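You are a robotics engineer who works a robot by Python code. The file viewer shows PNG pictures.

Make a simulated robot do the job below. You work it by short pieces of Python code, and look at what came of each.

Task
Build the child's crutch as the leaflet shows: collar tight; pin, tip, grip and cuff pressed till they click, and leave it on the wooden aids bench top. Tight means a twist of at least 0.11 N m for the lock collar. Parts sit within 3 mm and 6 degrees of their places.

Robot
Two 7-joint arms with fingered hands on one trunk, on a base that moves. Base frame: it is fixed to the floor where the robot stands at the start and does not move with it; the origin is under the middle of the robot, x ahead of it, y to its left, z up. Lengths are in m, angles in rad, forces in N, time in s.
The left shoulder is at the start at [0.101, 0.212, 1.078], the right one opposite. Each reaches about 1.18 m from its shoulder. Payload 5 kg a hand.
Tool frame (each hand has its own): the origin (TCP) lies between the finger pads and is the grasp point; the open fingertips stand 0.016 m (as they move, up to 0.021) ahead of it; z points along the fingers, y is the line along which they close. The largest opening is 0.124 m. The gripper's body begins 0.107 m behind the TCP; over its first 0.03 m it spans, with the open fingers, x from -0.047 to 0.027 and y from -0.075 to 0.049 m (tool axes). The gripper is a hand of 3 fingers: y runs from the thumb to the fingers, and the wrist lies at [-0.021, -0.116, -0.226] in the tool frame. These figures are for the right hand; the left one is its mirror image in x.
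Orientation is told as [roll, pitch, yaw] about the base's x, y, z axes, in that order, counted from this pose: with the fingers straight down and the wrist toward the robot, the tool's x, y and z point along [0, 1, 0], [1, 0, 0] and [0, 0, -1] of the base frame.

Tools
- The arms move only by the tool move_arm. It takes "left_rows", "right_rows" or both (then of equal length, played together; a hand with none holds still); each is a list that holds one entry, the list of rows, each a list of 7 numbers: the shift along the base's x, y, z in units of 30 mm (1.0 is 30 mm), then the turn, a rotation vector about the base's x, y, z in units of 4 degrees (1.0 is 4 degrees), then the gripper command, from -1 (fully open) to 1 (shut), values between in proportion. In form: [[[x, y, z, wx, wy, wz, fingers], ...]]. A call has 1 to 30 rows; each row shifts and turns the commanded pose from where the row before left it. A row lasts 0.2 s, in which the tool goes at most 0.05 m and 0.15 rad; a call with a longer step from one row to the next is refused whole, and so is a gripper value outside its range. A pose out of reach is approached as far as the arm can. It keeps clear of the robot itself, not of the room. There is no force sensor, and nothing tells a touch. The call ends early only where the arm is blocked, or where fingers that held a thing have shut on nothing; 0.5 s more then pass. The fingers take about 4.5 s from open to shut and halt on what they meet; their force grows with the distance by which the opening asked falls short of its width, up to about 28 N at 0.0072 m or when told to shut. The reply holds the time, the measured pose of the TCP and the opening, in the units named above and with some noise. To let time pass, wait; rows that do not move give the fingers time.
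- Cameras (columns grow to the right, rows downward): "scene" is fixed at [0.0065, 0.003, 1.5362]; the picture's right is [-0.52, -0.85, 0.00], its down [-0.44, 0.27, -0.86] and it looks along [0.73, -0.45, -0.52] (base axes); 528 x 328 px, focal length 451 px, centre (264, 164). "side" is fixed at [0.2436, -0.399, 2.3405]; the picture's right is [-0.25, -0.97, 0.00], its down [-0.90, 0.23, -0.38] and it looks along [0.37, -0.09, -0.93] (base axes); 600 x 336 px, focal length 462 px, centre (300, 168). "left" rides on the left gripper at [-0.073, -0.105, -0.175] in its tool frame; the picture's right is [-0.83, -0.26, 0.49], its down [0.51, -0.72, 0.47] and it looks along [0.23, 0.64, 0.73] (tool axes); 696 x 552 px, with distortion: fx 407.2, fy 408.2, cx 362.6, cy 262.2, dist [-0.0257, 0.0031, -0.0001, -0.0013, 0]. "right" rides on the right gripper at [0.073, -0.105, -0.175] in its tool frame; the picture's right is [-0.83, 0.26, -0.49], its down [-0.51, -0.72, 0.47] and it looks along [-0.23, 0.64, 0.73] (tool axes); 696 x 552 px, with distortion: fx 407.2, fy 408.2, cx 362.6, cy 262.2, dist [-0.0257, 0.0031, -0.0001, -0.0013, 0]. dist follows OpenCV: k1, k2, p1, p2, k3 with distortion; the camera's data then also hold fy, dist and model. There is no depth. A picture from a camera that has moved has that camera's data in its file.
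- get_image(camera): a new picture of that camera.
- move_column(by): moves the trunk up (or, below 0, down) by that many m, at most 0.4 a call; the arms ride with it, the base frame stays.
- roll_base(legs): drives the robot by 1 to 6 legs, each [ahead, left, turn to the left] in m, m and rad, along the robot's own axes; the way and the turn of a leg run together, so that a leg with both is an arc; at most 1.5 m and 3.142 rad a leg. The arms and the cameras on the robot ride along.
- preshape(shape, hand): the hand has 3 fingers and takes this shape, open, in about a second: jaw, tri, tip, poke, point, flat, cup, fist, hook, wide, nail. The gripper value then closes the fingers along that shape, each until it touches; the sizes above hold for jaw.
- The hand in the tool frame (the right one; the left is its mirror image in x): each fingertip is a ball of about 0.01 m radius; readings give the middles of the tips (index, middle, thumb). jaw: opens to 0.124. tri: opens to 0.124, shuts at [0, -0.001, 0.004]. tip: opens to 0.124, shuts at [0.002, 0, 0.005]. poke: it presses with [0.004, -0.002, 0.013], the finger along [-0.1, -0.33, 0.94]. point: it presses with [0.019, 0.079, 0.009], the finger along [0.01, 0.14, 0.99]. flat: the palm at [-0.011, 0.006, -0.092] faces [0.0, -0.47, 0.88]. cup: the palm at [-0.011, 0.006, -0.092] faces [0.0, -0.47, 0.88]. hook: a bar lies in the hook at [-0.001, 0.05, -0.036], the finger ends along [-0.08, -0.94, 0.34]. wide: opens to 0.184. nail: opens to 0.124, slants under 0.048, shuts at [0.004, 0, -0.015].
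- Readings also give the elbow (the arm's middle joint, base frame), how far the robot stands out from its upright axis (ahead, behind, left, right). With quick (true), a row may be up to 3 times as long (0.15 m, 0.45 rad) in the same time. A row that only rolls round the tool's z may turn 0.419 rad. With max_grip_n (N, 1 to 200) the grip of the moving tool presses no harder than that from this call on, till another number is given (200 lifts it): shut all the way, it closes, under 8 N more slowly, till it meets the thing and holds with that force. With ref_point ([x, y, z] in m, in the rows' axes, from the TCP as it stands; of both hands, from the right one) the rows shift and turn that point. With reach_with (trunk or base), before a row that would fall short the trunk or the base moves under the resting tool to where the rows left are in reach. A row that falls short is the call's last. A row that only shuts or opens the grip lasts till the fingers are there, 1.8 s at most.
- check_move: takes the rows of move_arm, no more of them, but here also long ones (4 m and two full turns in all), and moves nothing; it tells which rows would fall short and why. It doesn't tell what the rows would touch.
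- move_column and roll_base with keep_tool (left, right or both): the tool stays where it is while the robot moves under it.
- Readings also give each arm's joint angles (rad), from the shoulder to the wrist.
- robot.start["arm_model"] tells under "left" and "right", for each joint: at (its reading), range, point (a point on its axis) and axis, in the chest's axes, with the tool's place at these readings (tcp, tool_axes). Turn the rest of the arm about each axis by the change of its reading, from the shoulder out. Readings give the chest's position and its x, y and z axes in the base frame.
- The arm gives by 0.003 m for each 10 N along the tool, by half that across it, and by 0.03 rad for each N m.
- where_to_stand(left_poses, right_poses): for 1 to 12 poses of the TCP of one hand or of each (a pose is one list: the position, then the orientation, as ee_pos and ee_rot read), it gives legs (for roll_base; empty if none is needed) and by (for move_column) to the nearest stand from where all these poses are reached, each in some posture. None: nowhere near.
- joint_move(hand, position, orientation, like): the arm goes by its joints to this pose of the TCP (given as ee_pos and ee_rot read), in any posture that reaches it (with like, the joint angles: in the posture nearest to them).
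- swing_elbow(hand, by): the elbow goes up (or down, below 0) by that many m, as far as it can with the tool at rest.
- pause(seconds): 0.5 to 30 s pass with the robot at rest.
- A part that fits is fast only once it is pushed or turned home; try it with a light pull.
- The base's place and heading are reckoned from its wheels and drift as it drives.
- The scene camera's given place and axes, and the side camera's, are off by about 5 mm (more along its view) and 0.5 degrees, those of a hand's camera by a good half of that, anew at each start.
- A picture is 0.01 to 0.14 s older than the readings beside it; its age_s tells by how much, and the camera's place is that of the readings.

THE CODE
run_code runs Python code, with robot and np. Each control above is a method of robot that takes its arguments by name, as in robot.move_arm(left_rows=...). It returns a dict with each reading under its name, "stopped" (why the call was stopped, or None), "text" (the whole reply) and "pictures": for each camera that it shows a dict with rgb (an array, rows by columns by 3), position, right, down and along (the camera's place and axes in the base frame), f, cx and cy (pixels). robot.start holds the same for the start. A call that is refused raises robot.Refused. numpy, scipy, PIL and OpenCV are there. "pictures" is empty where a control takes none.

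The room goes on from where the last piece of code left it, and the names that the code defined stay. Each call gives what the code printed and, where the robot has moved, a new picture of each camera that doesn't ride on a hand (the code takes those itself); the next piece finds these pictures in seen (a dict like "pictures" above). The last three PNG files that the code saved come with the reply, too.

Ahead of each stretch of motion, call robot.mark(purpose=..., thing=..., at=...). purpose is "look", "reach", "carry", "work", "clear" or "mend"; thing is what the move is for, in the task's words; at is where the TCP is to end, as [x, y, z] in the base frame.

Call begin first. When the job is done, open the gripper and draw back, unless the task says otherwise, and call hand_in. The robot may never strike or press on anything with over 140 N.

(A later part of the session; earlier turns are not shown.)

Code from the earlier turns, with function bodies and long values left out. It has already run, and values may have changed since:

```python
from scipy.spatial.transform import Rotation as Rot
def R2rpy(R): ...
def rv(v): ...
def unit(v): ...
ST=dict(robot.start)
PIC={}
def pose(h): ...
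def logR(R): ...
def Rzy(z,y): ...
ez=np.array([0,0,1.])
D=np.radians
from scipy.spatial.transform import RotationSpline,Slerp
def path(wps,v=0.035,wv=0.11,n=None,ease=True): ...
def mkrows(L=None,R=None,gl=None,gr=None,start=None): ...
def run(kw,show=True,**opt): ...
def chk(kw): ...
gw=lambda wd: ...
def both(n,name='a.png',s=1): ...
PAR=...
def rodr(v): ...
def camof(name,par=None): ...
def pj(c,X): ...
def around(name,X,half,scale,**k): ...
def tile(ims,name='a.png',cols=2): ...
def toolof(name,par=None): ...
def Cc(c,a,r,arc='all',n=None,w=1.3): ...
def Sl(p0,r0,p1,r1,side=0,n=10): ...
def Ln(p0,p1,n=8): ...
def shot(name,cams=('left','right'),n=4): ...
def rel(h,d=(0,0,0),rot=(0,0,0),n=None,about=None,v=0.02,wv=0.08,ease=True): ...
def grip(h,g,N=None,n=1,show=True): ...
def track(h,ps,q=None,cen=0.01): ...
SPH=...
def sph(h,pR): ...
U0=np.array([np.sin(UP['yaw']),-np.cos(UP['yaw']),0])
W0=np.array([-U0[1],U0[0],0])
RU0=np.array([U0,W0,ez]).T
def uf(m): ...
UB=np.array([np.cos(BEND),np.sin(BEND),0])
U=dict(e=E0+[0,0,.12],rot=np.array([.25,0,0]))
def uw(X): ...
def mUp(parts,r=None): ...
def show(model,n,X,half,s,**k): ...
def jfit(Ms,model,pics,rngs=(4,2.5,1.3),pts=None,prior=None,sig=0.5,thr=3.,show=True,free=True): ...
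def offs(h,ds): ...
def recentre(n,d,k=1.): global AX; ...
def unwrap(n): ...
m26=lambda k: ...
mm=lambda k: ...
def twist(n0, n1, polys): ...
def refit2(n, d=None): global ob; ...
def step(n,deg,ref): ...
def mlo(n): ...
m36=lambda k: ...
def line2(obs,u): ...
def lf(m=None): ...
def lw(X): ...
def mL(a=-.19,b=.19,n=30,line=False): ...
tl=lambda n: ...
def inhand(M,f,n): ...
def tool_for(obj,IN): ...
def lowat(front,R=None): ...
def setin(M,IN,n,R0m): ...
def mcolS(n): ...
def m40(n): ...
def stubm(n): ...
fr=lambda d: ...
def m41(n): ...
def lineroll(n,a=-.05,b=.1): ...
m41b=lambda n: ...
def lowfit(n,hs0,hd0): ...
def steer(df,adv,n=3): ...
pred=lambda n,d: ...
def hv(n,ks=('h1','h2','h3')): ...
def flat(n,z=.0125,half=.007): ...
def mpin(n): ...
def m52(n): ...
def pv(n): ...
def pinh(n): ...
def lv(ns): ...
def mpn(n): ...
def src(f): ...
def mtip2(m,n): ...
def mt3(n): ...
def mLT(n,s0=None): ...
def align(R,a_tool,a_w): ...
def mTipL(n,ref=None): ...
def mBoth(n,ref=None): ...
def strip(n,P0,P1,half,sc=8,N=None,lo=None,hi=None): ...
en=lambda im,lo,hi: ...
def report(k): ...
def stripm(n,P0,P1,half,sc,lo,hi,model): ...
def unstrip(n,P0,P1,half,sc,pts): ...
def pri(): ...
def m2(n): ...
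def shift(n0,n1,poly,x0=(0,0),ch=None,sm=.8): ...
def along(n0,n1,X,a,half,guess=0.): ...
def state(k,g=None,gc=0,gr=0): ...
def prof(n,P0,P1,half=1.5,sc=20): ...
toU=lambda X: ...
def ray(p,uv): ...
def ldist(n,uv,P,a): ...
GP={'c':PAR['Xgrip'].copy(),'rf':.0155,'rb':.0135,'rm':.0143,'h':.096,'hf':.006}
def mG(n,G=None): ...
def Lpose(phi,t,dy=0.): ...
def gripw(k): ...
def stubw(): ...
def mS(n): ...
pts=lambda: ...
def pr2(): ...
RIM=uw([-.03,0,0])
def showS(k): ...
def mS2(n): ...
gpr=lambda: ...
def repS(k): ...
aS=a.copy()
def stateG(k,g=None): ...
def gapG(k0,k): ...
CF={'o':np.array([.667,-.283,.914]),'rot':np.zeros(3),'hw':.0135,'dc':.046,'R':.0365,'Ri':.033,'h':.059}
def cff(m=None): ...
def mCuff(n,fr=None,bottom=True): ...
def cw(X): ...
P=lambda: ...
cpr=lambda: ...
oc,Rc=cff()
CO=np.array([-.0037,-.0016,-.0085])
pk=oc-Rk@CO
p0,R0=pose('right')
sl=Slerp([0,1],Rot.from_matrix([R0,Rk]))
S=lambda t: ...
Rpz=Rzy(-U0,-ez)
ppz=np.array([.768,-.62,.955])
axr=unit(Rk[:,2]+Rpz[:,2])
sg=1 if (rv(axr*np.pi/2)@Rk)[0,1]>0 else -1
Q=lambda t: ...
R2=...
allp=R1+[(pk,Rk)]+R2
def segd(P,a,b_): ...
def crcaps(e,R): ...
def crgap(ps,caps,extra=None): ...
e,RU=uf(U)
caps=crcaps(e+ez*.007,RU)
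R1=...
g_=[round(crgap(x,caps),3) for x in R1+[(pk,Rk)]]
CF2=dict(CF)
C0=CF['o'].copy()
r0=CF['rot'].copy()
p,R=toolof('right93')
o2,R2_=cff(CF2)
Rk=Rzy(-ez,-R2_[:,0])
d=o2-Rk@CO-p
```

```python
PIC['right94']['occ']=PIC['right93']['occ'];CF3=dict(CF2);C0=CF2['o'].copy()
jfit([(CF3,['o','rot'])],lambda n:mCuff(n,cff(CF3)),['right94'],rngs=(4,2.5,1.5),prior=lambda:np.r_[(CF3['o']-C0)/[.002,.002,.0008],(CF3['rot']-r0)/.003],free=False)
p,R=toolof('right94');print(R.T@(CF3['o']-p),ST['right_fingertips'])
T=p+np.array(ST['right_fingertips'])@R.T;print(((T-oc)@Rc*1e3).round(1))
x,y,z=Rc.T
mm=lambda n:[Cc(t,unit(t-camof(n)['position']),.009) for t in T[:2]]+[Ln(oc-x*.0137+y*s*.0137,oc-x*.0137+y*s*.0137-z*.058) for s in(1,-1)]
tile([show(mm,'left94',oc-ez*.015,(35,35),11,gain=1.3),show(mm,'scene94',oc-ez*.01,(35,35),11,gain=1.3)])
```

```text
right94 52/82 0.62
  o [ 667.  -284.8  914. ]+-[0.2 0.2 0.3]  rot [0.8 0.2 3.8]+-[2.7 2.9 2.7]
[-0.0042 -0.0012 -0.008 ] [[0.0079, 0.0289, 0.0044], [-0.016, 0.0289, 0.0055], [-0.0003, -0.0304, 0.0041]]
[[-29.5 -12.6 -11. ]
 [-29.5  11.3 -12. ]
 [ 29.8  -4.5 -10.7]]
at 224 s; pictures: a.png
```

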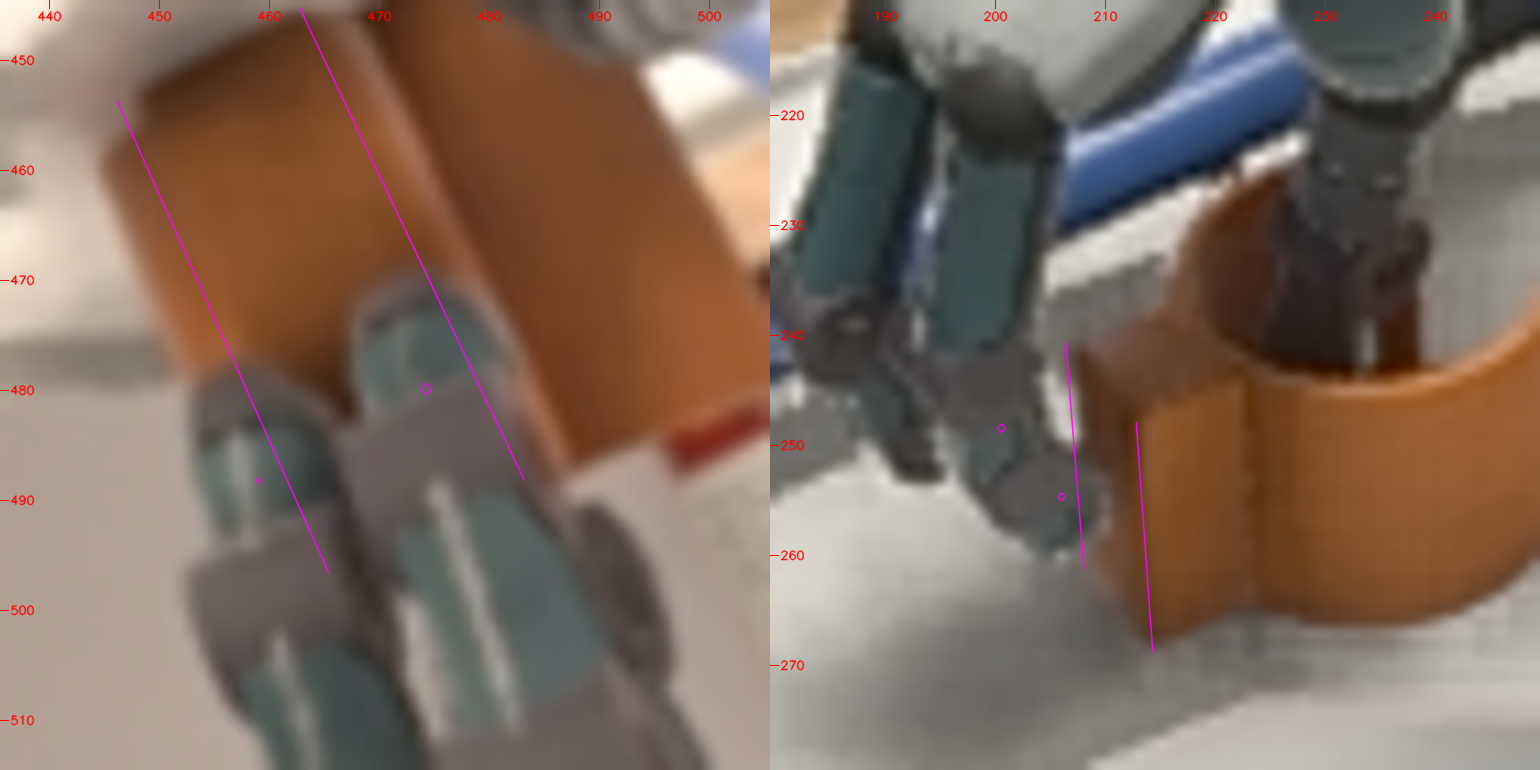

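```python
run(mkrows(R=offs('right',[[.0006,0,-.0005]]),gr=gw(.032)),show=False)
grip('right',1,22,n=2)
shot('95',cams=('left','right','scene'),n=6)
PIC['right95']['occ']=[[(320,400),(330,370),(350,364),(385,364),(400,312),(696,270),(696,440),(440,470),(390,470),(372,440),(328,430)],[(335,290),(400,290),(400,334),(366,318),(350,338),(335,330)]]
jfit([(CF3,['o','rot'])],lambda n:mCuff(n,cff(CF3)),['right95','scene95'],rngs=(4,2.5,1.5),prior=lambda:np.r_[(CF3['o']-C0)/.002,(CF3['rot']-r0)/.03])
p,R=toolof('right95');o3,R3=cff(CF3);CH={'o':R.T@(o3-p),'rot':np.zeros(3)};RCH=R.T@R3;print(CH,RCH.round(3))
tile([show(lambda n:mCuff(n,cff(CF3)),'right95',(340,400),(110,110),3.5,gain=1.3),show(lambda n:mCuff(n,cff(CF3)),'scene95',oc,(35,35),11,gain=1.3)])
```

```text
t 226.8 right width 0.0216 [[0.0099, 0.0192, 0.0049], [-0.0151, 0.0198, 0.0036], [0.0001, -0.02, 0.0038]]
right95 43/82 0.50 | scene95 65/82 0.39
  o [ 667.3 -283.9  913.2]+-[0.7 0.6 0.7]  rot [13.4 28.5 31. ]+-[ 7.5 11.5  5.7]  n_right95 [ 0.2 -0.6  0.6 -0.2 -0.1 -0. ]
{'o': array([-0.0042,  0.0001, -0.0063]), 'rot': array([0., 0., 0.])} [[-0.025 -0.999 -0.028]
 [-1.     0.025 -0.018]
 [ 0.019  0.028 -0.999]]
at 227 s; pictures: scene, side, a.png
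```

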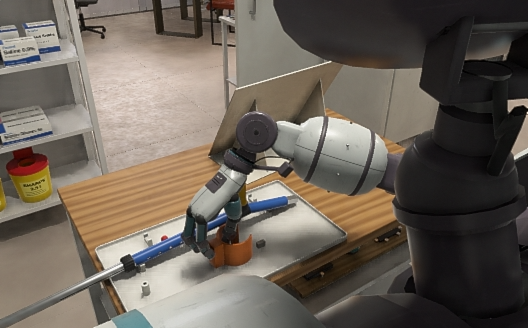

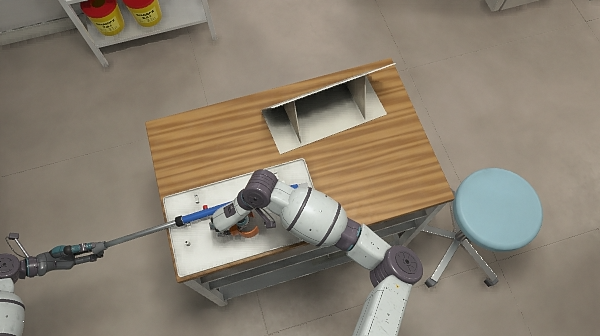

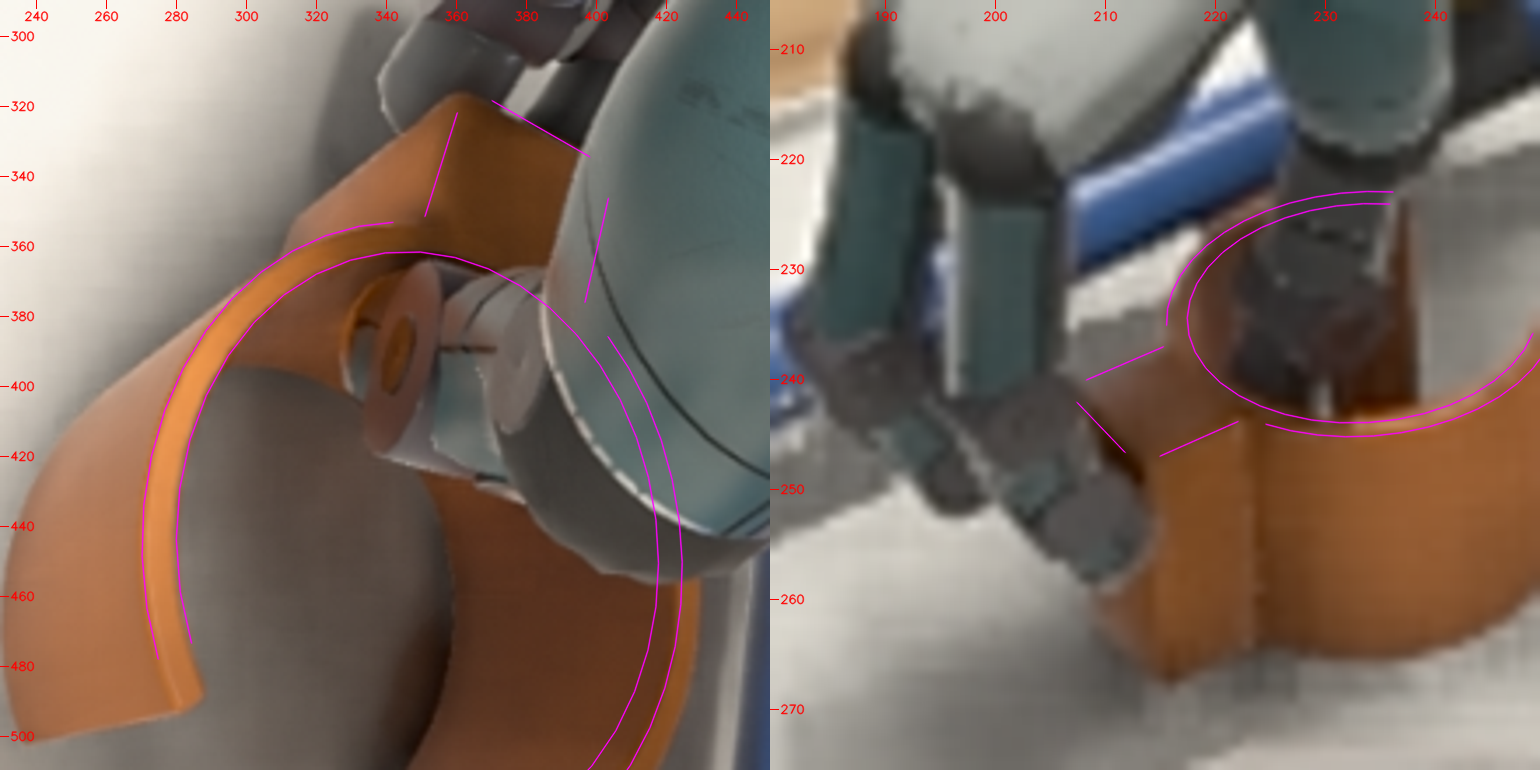

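```python
e,RU=uf(U);B=rv(-W0*D(1.3));U['e']=RIM+B@(e-RIM);U['rot']=logR(B@RU@RU0.T);Ur=U['rot'].copy()
jfit([(U,['e','rot'])],lambda n:mUp({'scene':'atd','left':'a'}[PIC[n]['cam']]),['scene95','left95'],rngs=(3,2,1.3),prior=lambda:(U['rot']-Ur)/.02)
e,RU=uf(U);RIM=uw([-.03,0,0]);t0=np.degrees(np.arcsin(RU[2,0]));print('tilt',t0,RIM,RU.round(3))
dt=15-t0;B=rv(-W0*D(dt));sh=B@RU[:,0]*.004;e2=RIM+B@(e-RIM)+sh;RU2=B@RU;J2=e2+RU2[:,0]*.28;ub2=RU2@UB;PE2=J2+ub2*.165;print(PE2,ub2)
def cufftarget(e,R):
    ub=R@UB;xc=unit(-R[:,1]-ub*(-R[:,1]@ub));return np.c_[xc,np.cross(ub,xc),ub]
Rct=cufftarget(e2,RU2);Rpz=Rct@RCH.T;ppz=PE2+ub2*(.024+CF['h'])-Rpz@CH['o'];print(ppz)
p0,R0=pose('right');w_=logR(Rpz@R0.T)
if (rv(w_/2)@R0)[0,1]<0: w_=w_-unit(w_)*2*np.pi
Q=lambda t:rv(w_*t)@R0
R2=path([(p0,R0),(p0+[-.004,0,.05],Q(.02)),(np.array([.645,-.335,1.0]),Q(.2)),(np.array([.645,-.5,1.02]),Q(.48)),(np.array([.70,-.635,1.0]),Q(.76)),(ppz+[0,-.01,.008],Q(.97)),(ppz,Rpz)],v=.035,wv=.135)
Lt=rel('left',sh,-W0*D(dt),n=10,about=RIM);Lp=[pose('left')]*12+Lt
EX=np.array([[-.004,-.045,.022,.048],[-.004,0,.04,.02]])
gg=[]
for i,x in enumerate(R2):
    f=np.clip((i-11)/10,0,1);Bi=rv(-W0*D(dt*f));gg.append(round(float(crgap(x,crcaps(RIM+Bi@(e-RIM),Bi@RU),EX)),3))
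print(len(R2),gg,Lt[-1][0]);kw=mkrows(L=Lp,R=R2);chk(kw)
```

```text
scene95 69/76 0.25 | left95 34/40 0.51
  e [ 737.3 -110.8  876.3]+-[0.9 0.9 0.9]  rot [-145.9 1588.7  -44.5]+-[ 4.2 19.5  5.9]  n_left95 [ 0.3  0.   0.4 -0.6  0.1  0.4]
tilt 4.01948492327339 [ 0.7354 -0.081   0.8742] [[ 0.065 -0.02   0.998]
 [-0.995 -0.072  0.063]
 [ 0.07  -0.997 -0.024]]
[ 0.7647 -0.5483  0.9555] [ 0.0581 -0.9983  0.0001]
[ 0.7732 -0.6243  0.9555]
26 [0.023, 0.034, 0.05, 0.055, 0.061, 0.067, 0.056, 0.038, 0.019, 0.01, 0.019, 0.042, 0.071, 0.083, 0.072, 0.062, 0.062, 0.069, 0.075, 0.069, 0.061, 0.047, 0.034, 0.027, 0.022, 0.013] [0.7298 0.1571 0.806 ]
every row is in reach
at 227 s; pictures: scene, side
```

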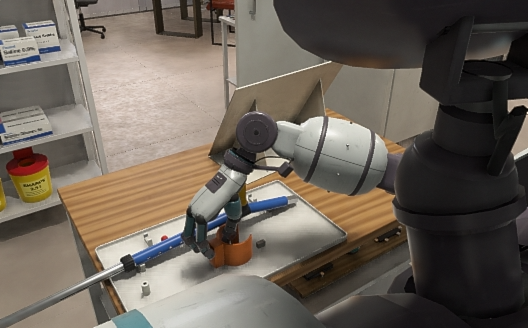

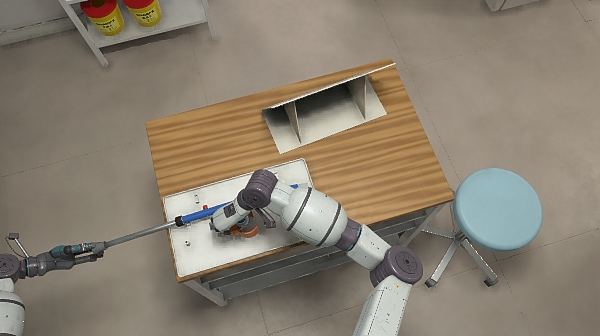

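```python
R2=path([(p0,R0),(p0+[-.005,0,.05],Q(.02)),(np.array([.625,-.335,1.005]),Q(.2)),(np.array([.62,-.5,1.03]),Q(.48)),(np.array([.69,-.635,1.005]),Q(.76)),(ppz+[0,-.01,.008],Q(.97)),(ppz,Rpz)],v=.035,wv=.135)
gg=[]
for i,x in enumerate(R2):
    f=np.clip((i-11)/10,0,1);Bi=rv(-W0*D(dt*f));gg.append(round(float(crgap(x,crcaps(RIM+Bi@(e-RIM),Bi@RU),EX)),3))
print(gg);assert min(gg[:-1])>.02
robot.mark(purpose='carry',thing='cuff',at=list(map(float,ppz)))
run(mkrows(L=Lp,R=R2))
shot('96',cams=('left','right','scene','side'),n=10);both('96')
U['e']=e2.copy();U['rot']=logR(RU2@RU0.T)
tile([around('scene96',PE2,(45,32),9,gain=1.4),around('side96',PE2,(30,21),13.5,gain=1.3),around('left96',PE2,(45,32),9,gain=1.3),around('right96',PE2,(135,96),3,gain=1.3)],'b.png')
```

```text
[0.023, 0.035, 0.055, 0.066, 0.077, 0.086, 0.071, 0.057, 0.042, 0.035, 0.042, 0.06, 0.084, 0.103, 0.091, 0.079, 0.075, 0.077, 0.081, 0.075, 0.064, 0.05, 0.035, 0.027, 0.022, 0.013]
t 232.4 stopped: None
left [0.729, 0.158, 0.806] [-3.015, 1.281, -1.392] w 0.0259 q [0.969, 0.873, -0.712, 0.99, 2.318, -1.454, 1.22] elb [0.2813, 0.3447, 1.0114]
right [0.7748, -0.6233, 0.9544] [-1.983, 1.517, 2.809] w 0.0207 q [1.365, 0.96, -0.937, 1.03, 2.162, -1.637, 1.471] elb [0.3387, -0.8064, 1.1186]
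left joints allow a turn about the tool's z of : [2.269, -0.698]
right joints allow a turn about the tool's z of : [0.524, -2.793]
at 232 s; pictures: scene, side, a.png, b.png
```

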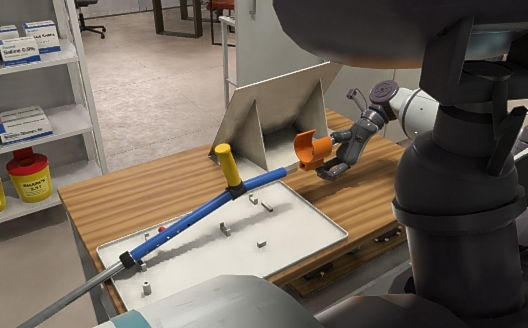

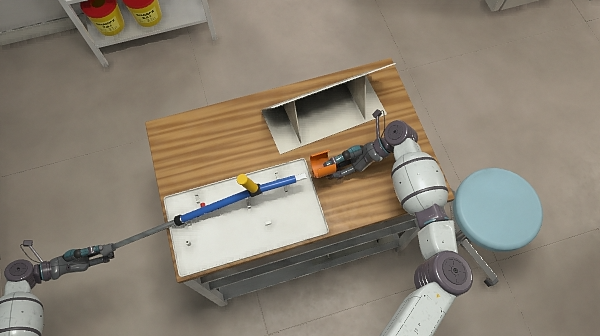

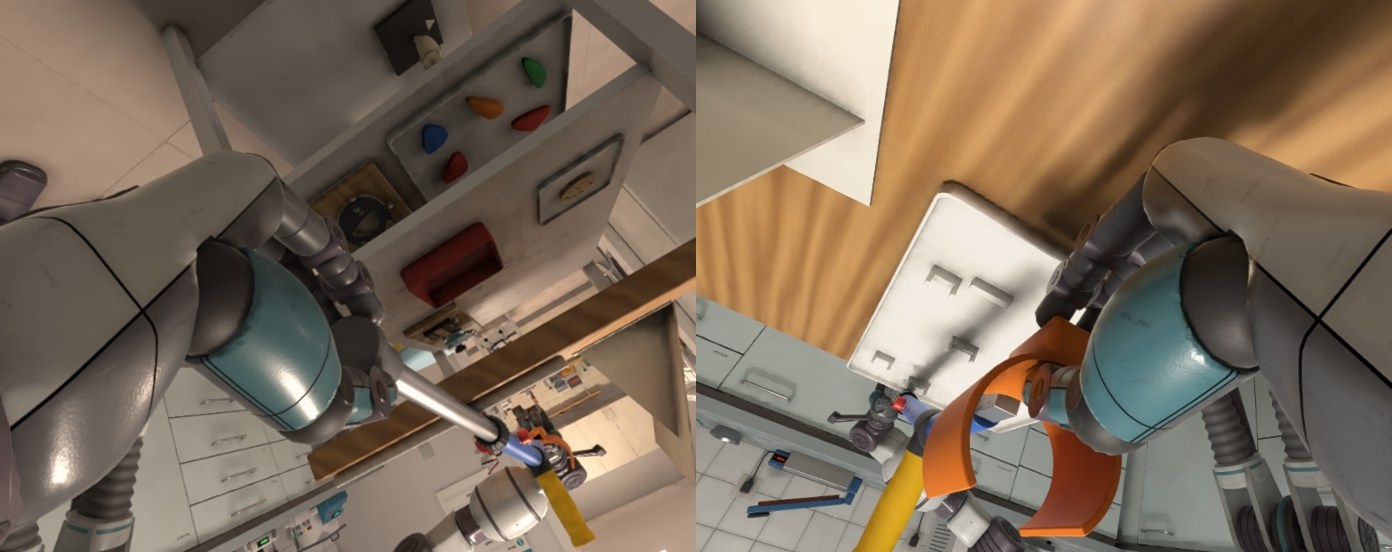

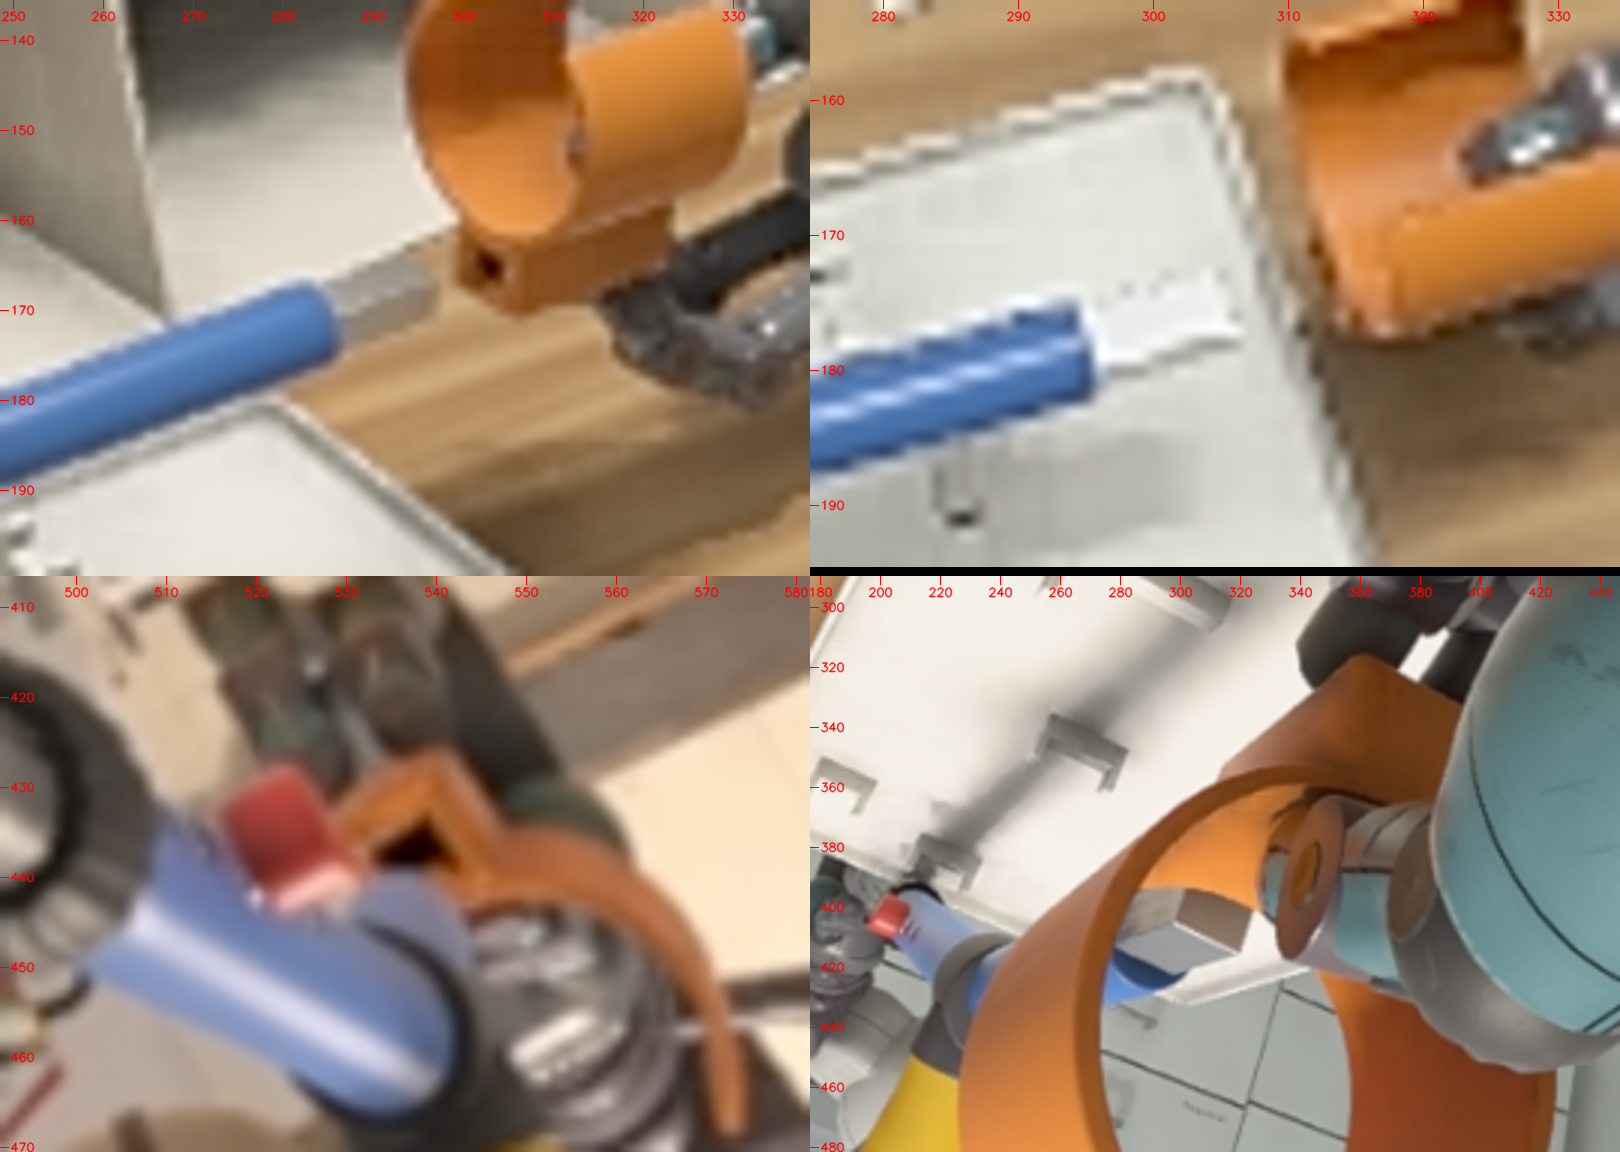

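```python
tile([around('right96',(300,410),(36,28),11,gain=1.3),around('left96',(543,442),(32,25),12.4,gain=1.3),around('scene96',(300,160),(25,20),16,gain=1.4),around('right96',(330,430),(125,120),3.1,gain=1.3)],'b.png')
print('foot in L',shift('left87','left96',[(360,310),(372,322),(384,325),(384,355),(362,355)]).round(2),ST['left_fingertips'])
```

```text
foot in L [0.82 2.62] [[-0.01, 0.0205, 0.0045], [0.0158, 0.0237, 0.0041], [0.0004, -0.0246, 0.0028]]
at 232 s; pictures: b.png
```

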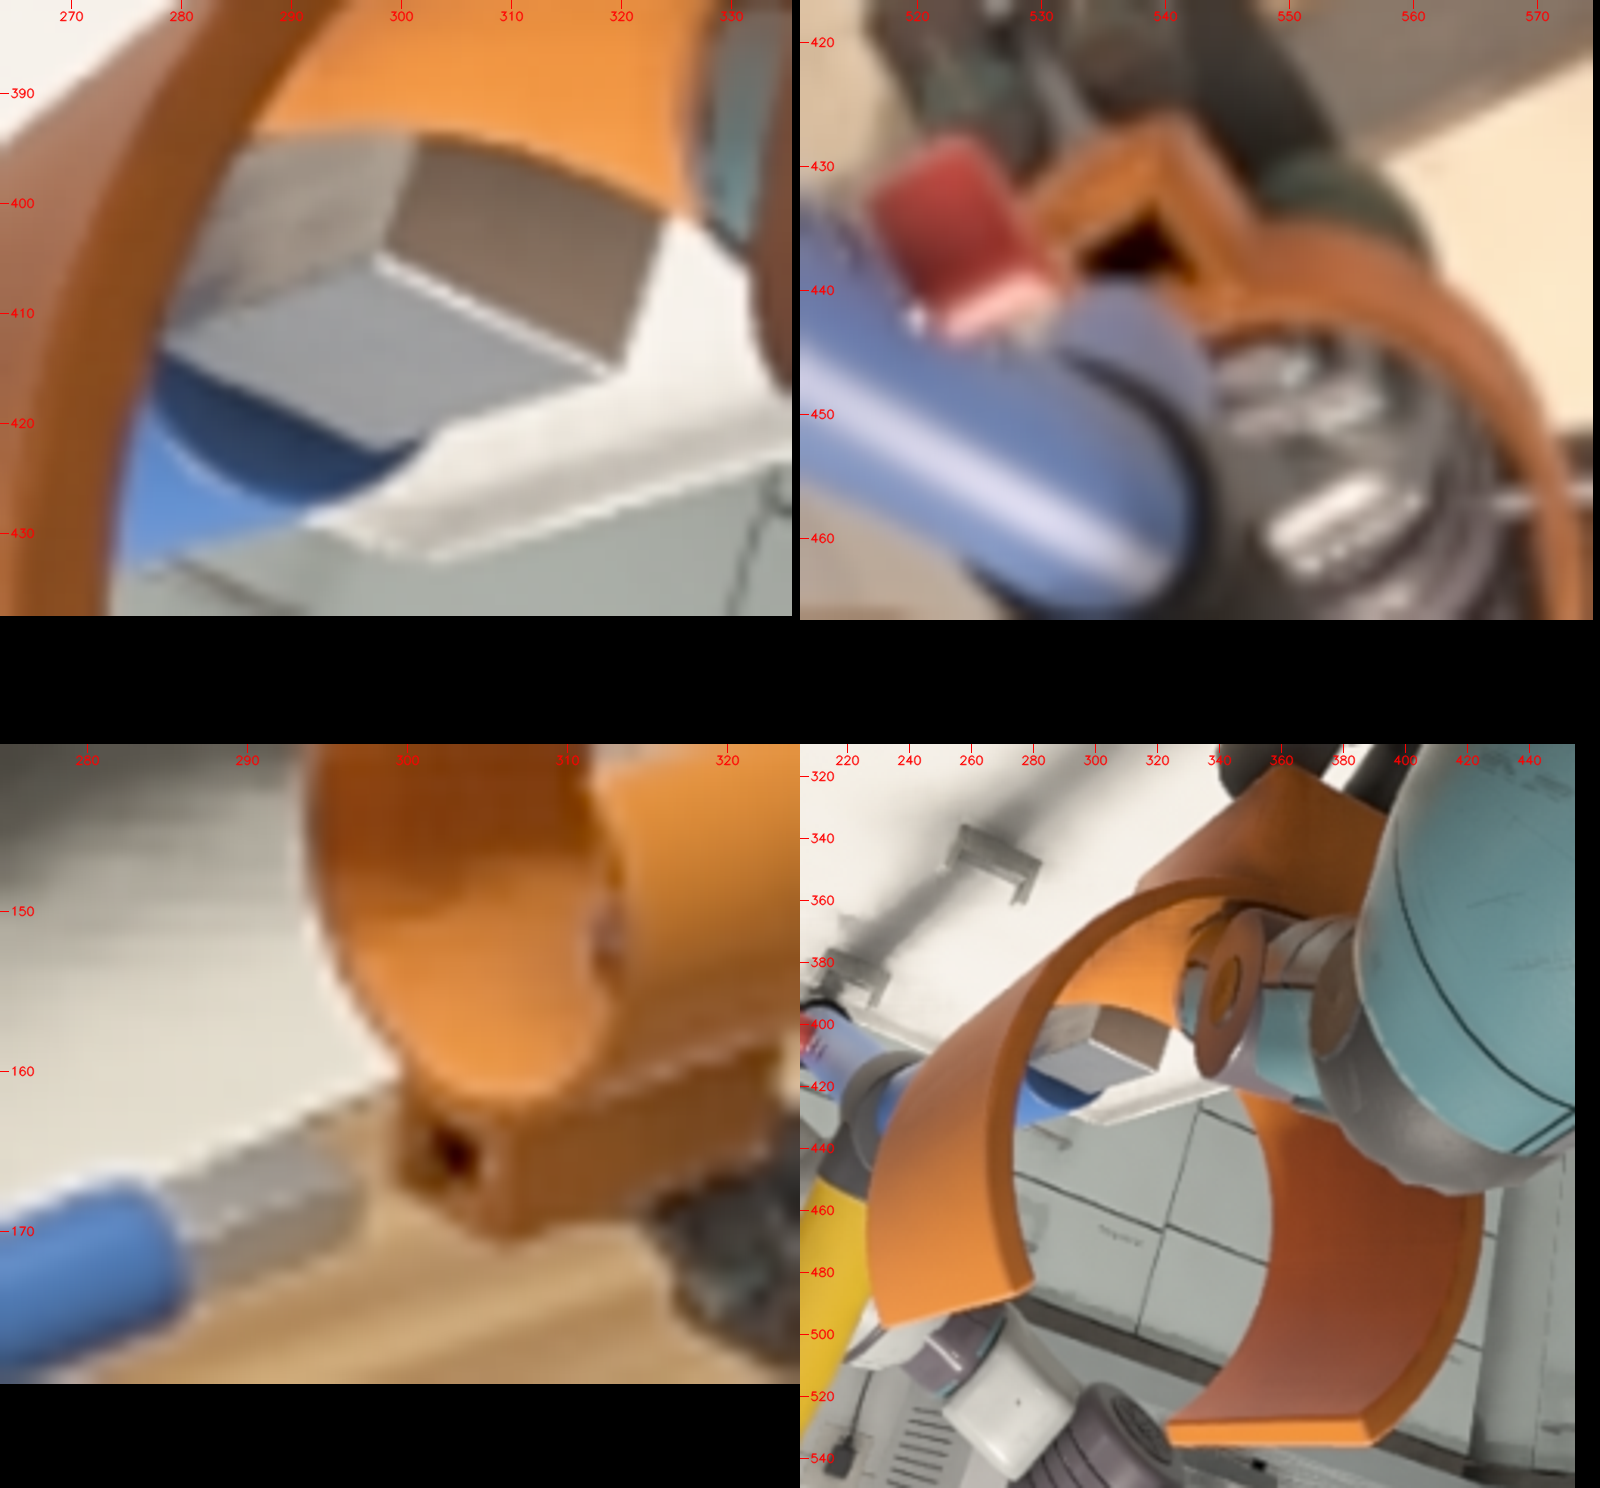

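```python
PG={'hp':.0085,'lp':.165,'lb':.13};CF['sx']=0.;CF['hs']=.009;CF['hb']=.0137;CF['al']=2.38
def cuffw(k):
    p,R=toolof('right'+k);return p+R@CH['o'],R@rodr(CH['rot'])@RCH
def pegw():
    e,R=uf(U);J=e+R[:,0]*.28;Rp_=cufftarget(e,R);return J+Rp_[:,2]*PG['lp'],Rp_
def mPC(n,pegvis=True):
    cam=PIC[n]['cam'];o,R=cuffw(n[-2:] if n[-3] not in '0123456789' else n[-3:]);x,y,z=R.T;h=CF['h'];c=o+x*CF['dc'];hw=CF['hw'];hb=CF['hb'];P,Rp_=pegw();px,py,pz=Rp_.T;hp=PG['hp'];Lb=PG['lp']-PG['lb'];e,RU=uf(U);J=e+RU[:,0]*.28;a=-RU[:,1]
    arc=lambda zz,r,t0,t1,n_=14:Cc(c+z*zz,z,r,(t0,t1,-x),n_)
    hand=[Sl(J+a*.053,GP['rm'],J+a*.078,GP['rm'],n=8)]
    if cam=='right':
        out=[arc(-.0005,CF['Ri'],.1,2.2,20),arc(-.0005,CF['R'],.4,.9,8),arc(-h+.0005,CF['R'],1.3,2.25),arc(-h+.0005,CF['Ri'],-.3,.3,8),arc(-h+.0005,CF['Ri'],-2.2,-1.05),arc(-.0005,CF['R'],-2.25,-1.55),Ln(o-x*hb-y*.007-z*.001,o-x*hb+y*.005-z*.001,6),Ln(o-x*(hb-.0006)-y*(hw-.0006)-z*.02,o-x*(hb-.0006)-y*(hw-.0006)-z*.052,8)]+hand
        if pegvis: out+=[Ln(P+py*hp+px*.006,P+py*hp-px*.004,5),Ln(P+py*hp+px*hp-pz*.003,P+py*hp+px*hp-pz*.024,8),Ln(P-pz*Lb+px*hp-py*.006,P-pz*Lb+px*hp+py*.007,8)]
        return out
    if cam=='scene': return mUp('amtbd')+hand+[arc(-h+.0005,CF['R'],.6,1.9),arc(-.0005,CF['R'],-2.2,-1.)]+[Cc(P-pz*Lb,pz,U['r'],'near',w=1.)]
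    if cam=='side': return mUp('amtbd')+[Cc(P-pz*Lb,pz,U['r'],'near',w=1.),Sl(c-z*.005,CF['R'],c-z*.055,CF['R'],side=sdd)]
    s=o-z*h+x*CF['sx'];hs=CF['hs']
    return mUp('a')+hand+[arc(-h,CF['Ri'],.2,2.1),Ln(o-z*h-x*hb-y*.009,o-z*h-x*hb+y*.009,6),Ln(s-x*hs-y*.006,s-x*hs+y*.006,6),Ln(s-y*hs-x*.006,s-y*hs+x*.006,6)]
sdd=1
def ppts():
    P,Rp_=pegw();px,py,pz=Rp_.T;hp=PG['hp'];Lb=PG['lp']-PG['lb'];o,R=cuffw('96');x,y,z=R.T;c=o+x*CF['dc'];al=CF['al'];E=lambda s,r,zz:c+r*(-x*np.cos(al)+s*y*np.sin(al))+z*zz
    return [('right96',P+px*hp-py*hp,np.array([297.6,405.1]),.6),('right96',P+px*hp+py*hp,np.array([320,415.8]),.6),('right96',P+px*hp+py*hp-pz*Lb,np.array([298,422.5]),.6),('scene96',P-pz*Lb,np.array([283.2,171.2]),1),('side96',P-pz*Lb,np.array([295,178.3]),1),('right96',E(1,CF['Ri'],0),np.array([386.5,526.5]),1),('right96',E(1,CF['R'],-CF['h']),np.array([324.5,535.5]),1),('right96',E(-1,CF['R'],-CF['h']),np.array([232,498.5]),1),('right96',E(-1,CF['Ri'],0),np.array([280.5,483.5]),1)]
print(cuffw('96')[1].round(2))
Ue=U['e'].copy();Ur=U['rot'].copy();pics=['right96','scene96','side96','left96']
jfit([(U,['e','rot']),(CH,['o','rot']),(PG,['hp','lp','lb']),(CF,['al'])],mPC,pics,rngs=(0,),pts=ppts,prior=lambda:np.r_[(U['e']-Ue)/.002,(U['rot']-Ur)/.02,CH['rot']/.03],show=False)
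print(PG,CH,[np.linalg.norm(pj(camof(n),X)[0]-uv).round(1) for n,X,uv,_ in ppts()])
def showP(k,m=mPC):
    P=pegw()[0];tile([show(m,'scene'+k,P+[0,.05,.02],(62,45),6.5,gain=1.4),show(m,'side'+k,P+[0,.05,0],(45,32),9,gain=1.3),show(m,'left'+k,P+[0,0,.05],(60,60),6.7,gain=1.3),show(m,'right'+k,(300,430),(135,125),3,gain=1.3)],'b.png')
showP('96')
```

```text
[[ 0.02 -1.    0.05]
 [-0.   -0.05 -1.  ]
 [ 1.    0.02 -0.  ]]
{'hp': 0.008245480167948729, 'lp': 0.16499967026089482, 'lb': 0.12927130095862996} {'o': array([ 0.0027, -0.0029, -0.0203]), 'rot': array([ 0.0207, -0.0538,  0.0135])} [np.float64(0.1), np.float64(0.1), np.float64(0.2), np.float64(0.3), np.float64(0.3), np.float64(0.5), np.float64(0.7), np.float64(0.9), np.float64(0.7)]
at 232 s; pictures: b.png
```

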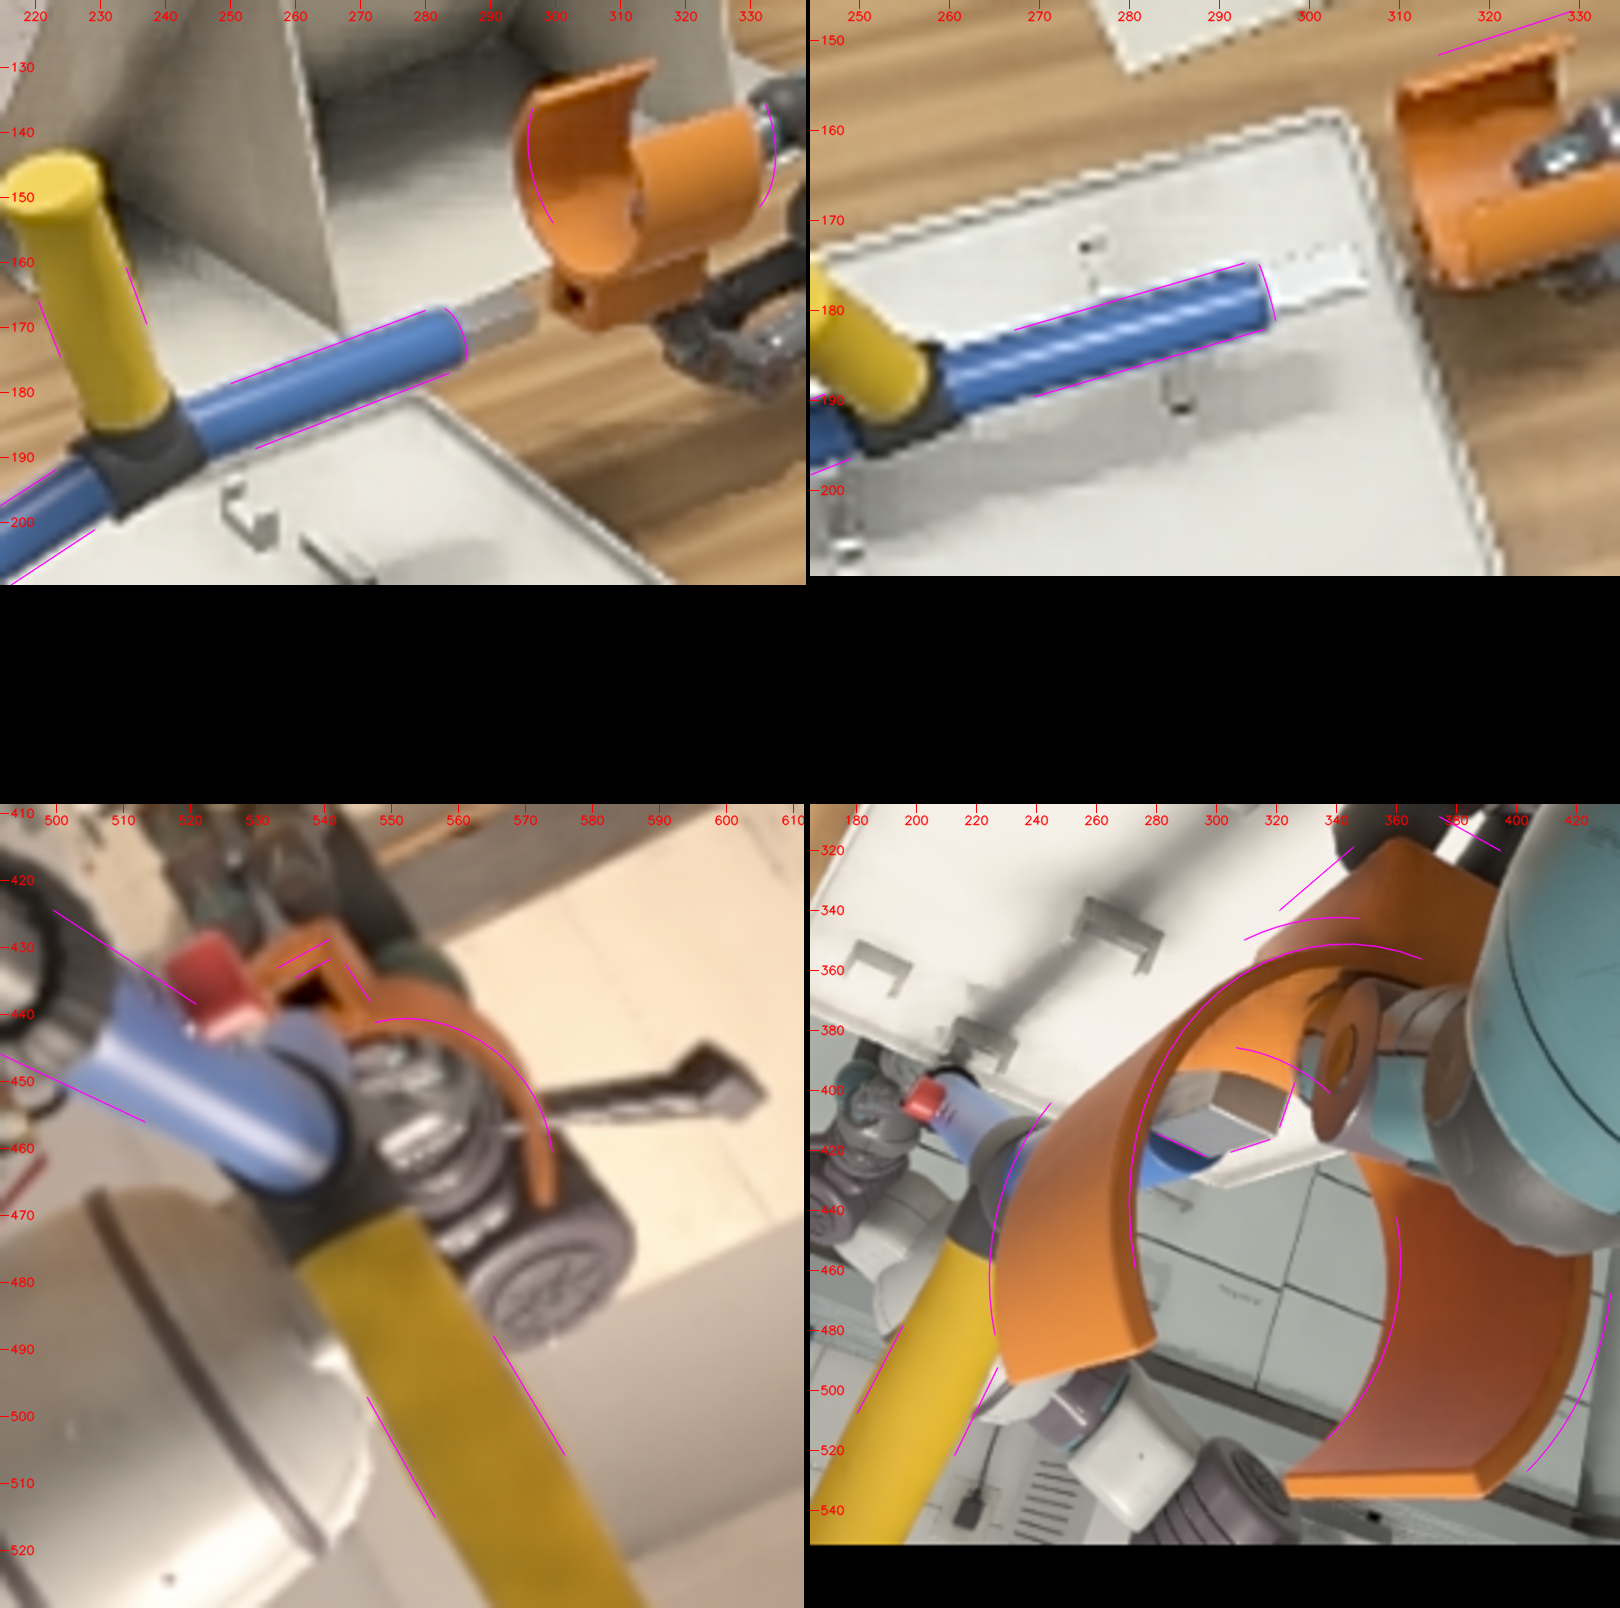

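```python
CH={'o':np.array([-.0042,-.0005,-.0075]),'rot':np.array([0,-.03,.01])};CF['al']=2.37;CF['h']=.06;CF['Ri']=.034;CF['R']=.038;o0=CH['o'].copy()
for n in pics: PAR.pop('n_'+n,None)
jfit([(CH,['o','rot']),(CF,['al','h'])],mPC,pics,rngs=(0,),pts=ppts,prior=lambda:np.r_[(CH['o']-o0)/.0005,CH['rot']/.05,(CF['h']-.06)/.001],show=False)
cp=lambda:np.r_[(CH['o']-o0)/.002,CH['rot']/.05,CF['sx']/.003,(CF['hs']-.009)/.001,(CF['hb']-.0137)/.001,(CF['hw']-.0137)/.001]
jfit([(U,['e','rot']),(CH,['o','rot']),(PG,['hp','lp','lb']),(CF,['al','h','R','Ri','sx','hs','hb','hw'])],mPC,pics,rngs=(3,2,1.5,1.3),pts=ppts,prior=cp)
def repP(k):
    P,Rp_=pegw();o,R=cuffw(k);s=o-R[:,2]*CF['h']+R[:,0]*CF['sx'];print('socket - peg (up, toward robot, axial)',(Rp_.T@(s-P)*1e3).round(1),'turn needed',(Rp_.T@logR(Rp_@R.T)).round(3),'P',P);return P,Rp_,s,R
repP('96');showP('96')
```

```text
right96 127/129 0.14 | scene96 158/164 0.22 | side96 129/130 0.17 | left96 76/88 0.21 | pts [0.3 0.5 0.2 0.5 0.2 0.7 0.  1.1 1.3]
  e [ 738.9 -113.5  885.7]+-[0.5 0.6 0.6]  rot [-289.9 1580.1 -214.3]+-[2.3 4.5 1.8]  o [-2.6 -1.2 -7.2]+-[0.5 0.3 0.9]  rot [ 45.4 -37.5  11.6]+-[3.2 3.3 5.5]  hp 8.2+-[0.2]  lp 163.7+-[1.2]  lb 128.7+-[1.]  al 2398.1+-[6.3]  h 60.5+-[0.5]  R 38.1+-[0.2]  Ri 34.6+-[0.2]  sx 1.1+-[1.]  hs 9.1+-[0.7]  hb 14.5+-[0.4]  hw 13.6+-[0.3]  n_right96 [-0.6 -0.   0.1  0.2 -0.2  0.3]  n_left96 [ 0.5  0.1  0.3 -0.9  0.3  1. ]
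socket - peg (up, toward robot, axial) [-1.3 -5.6 25.1] turn needed [-0.048  0.056  0.004] P [ 0.7601 -0.5466  0.9616]
at 232 s; pictures: b.png
```

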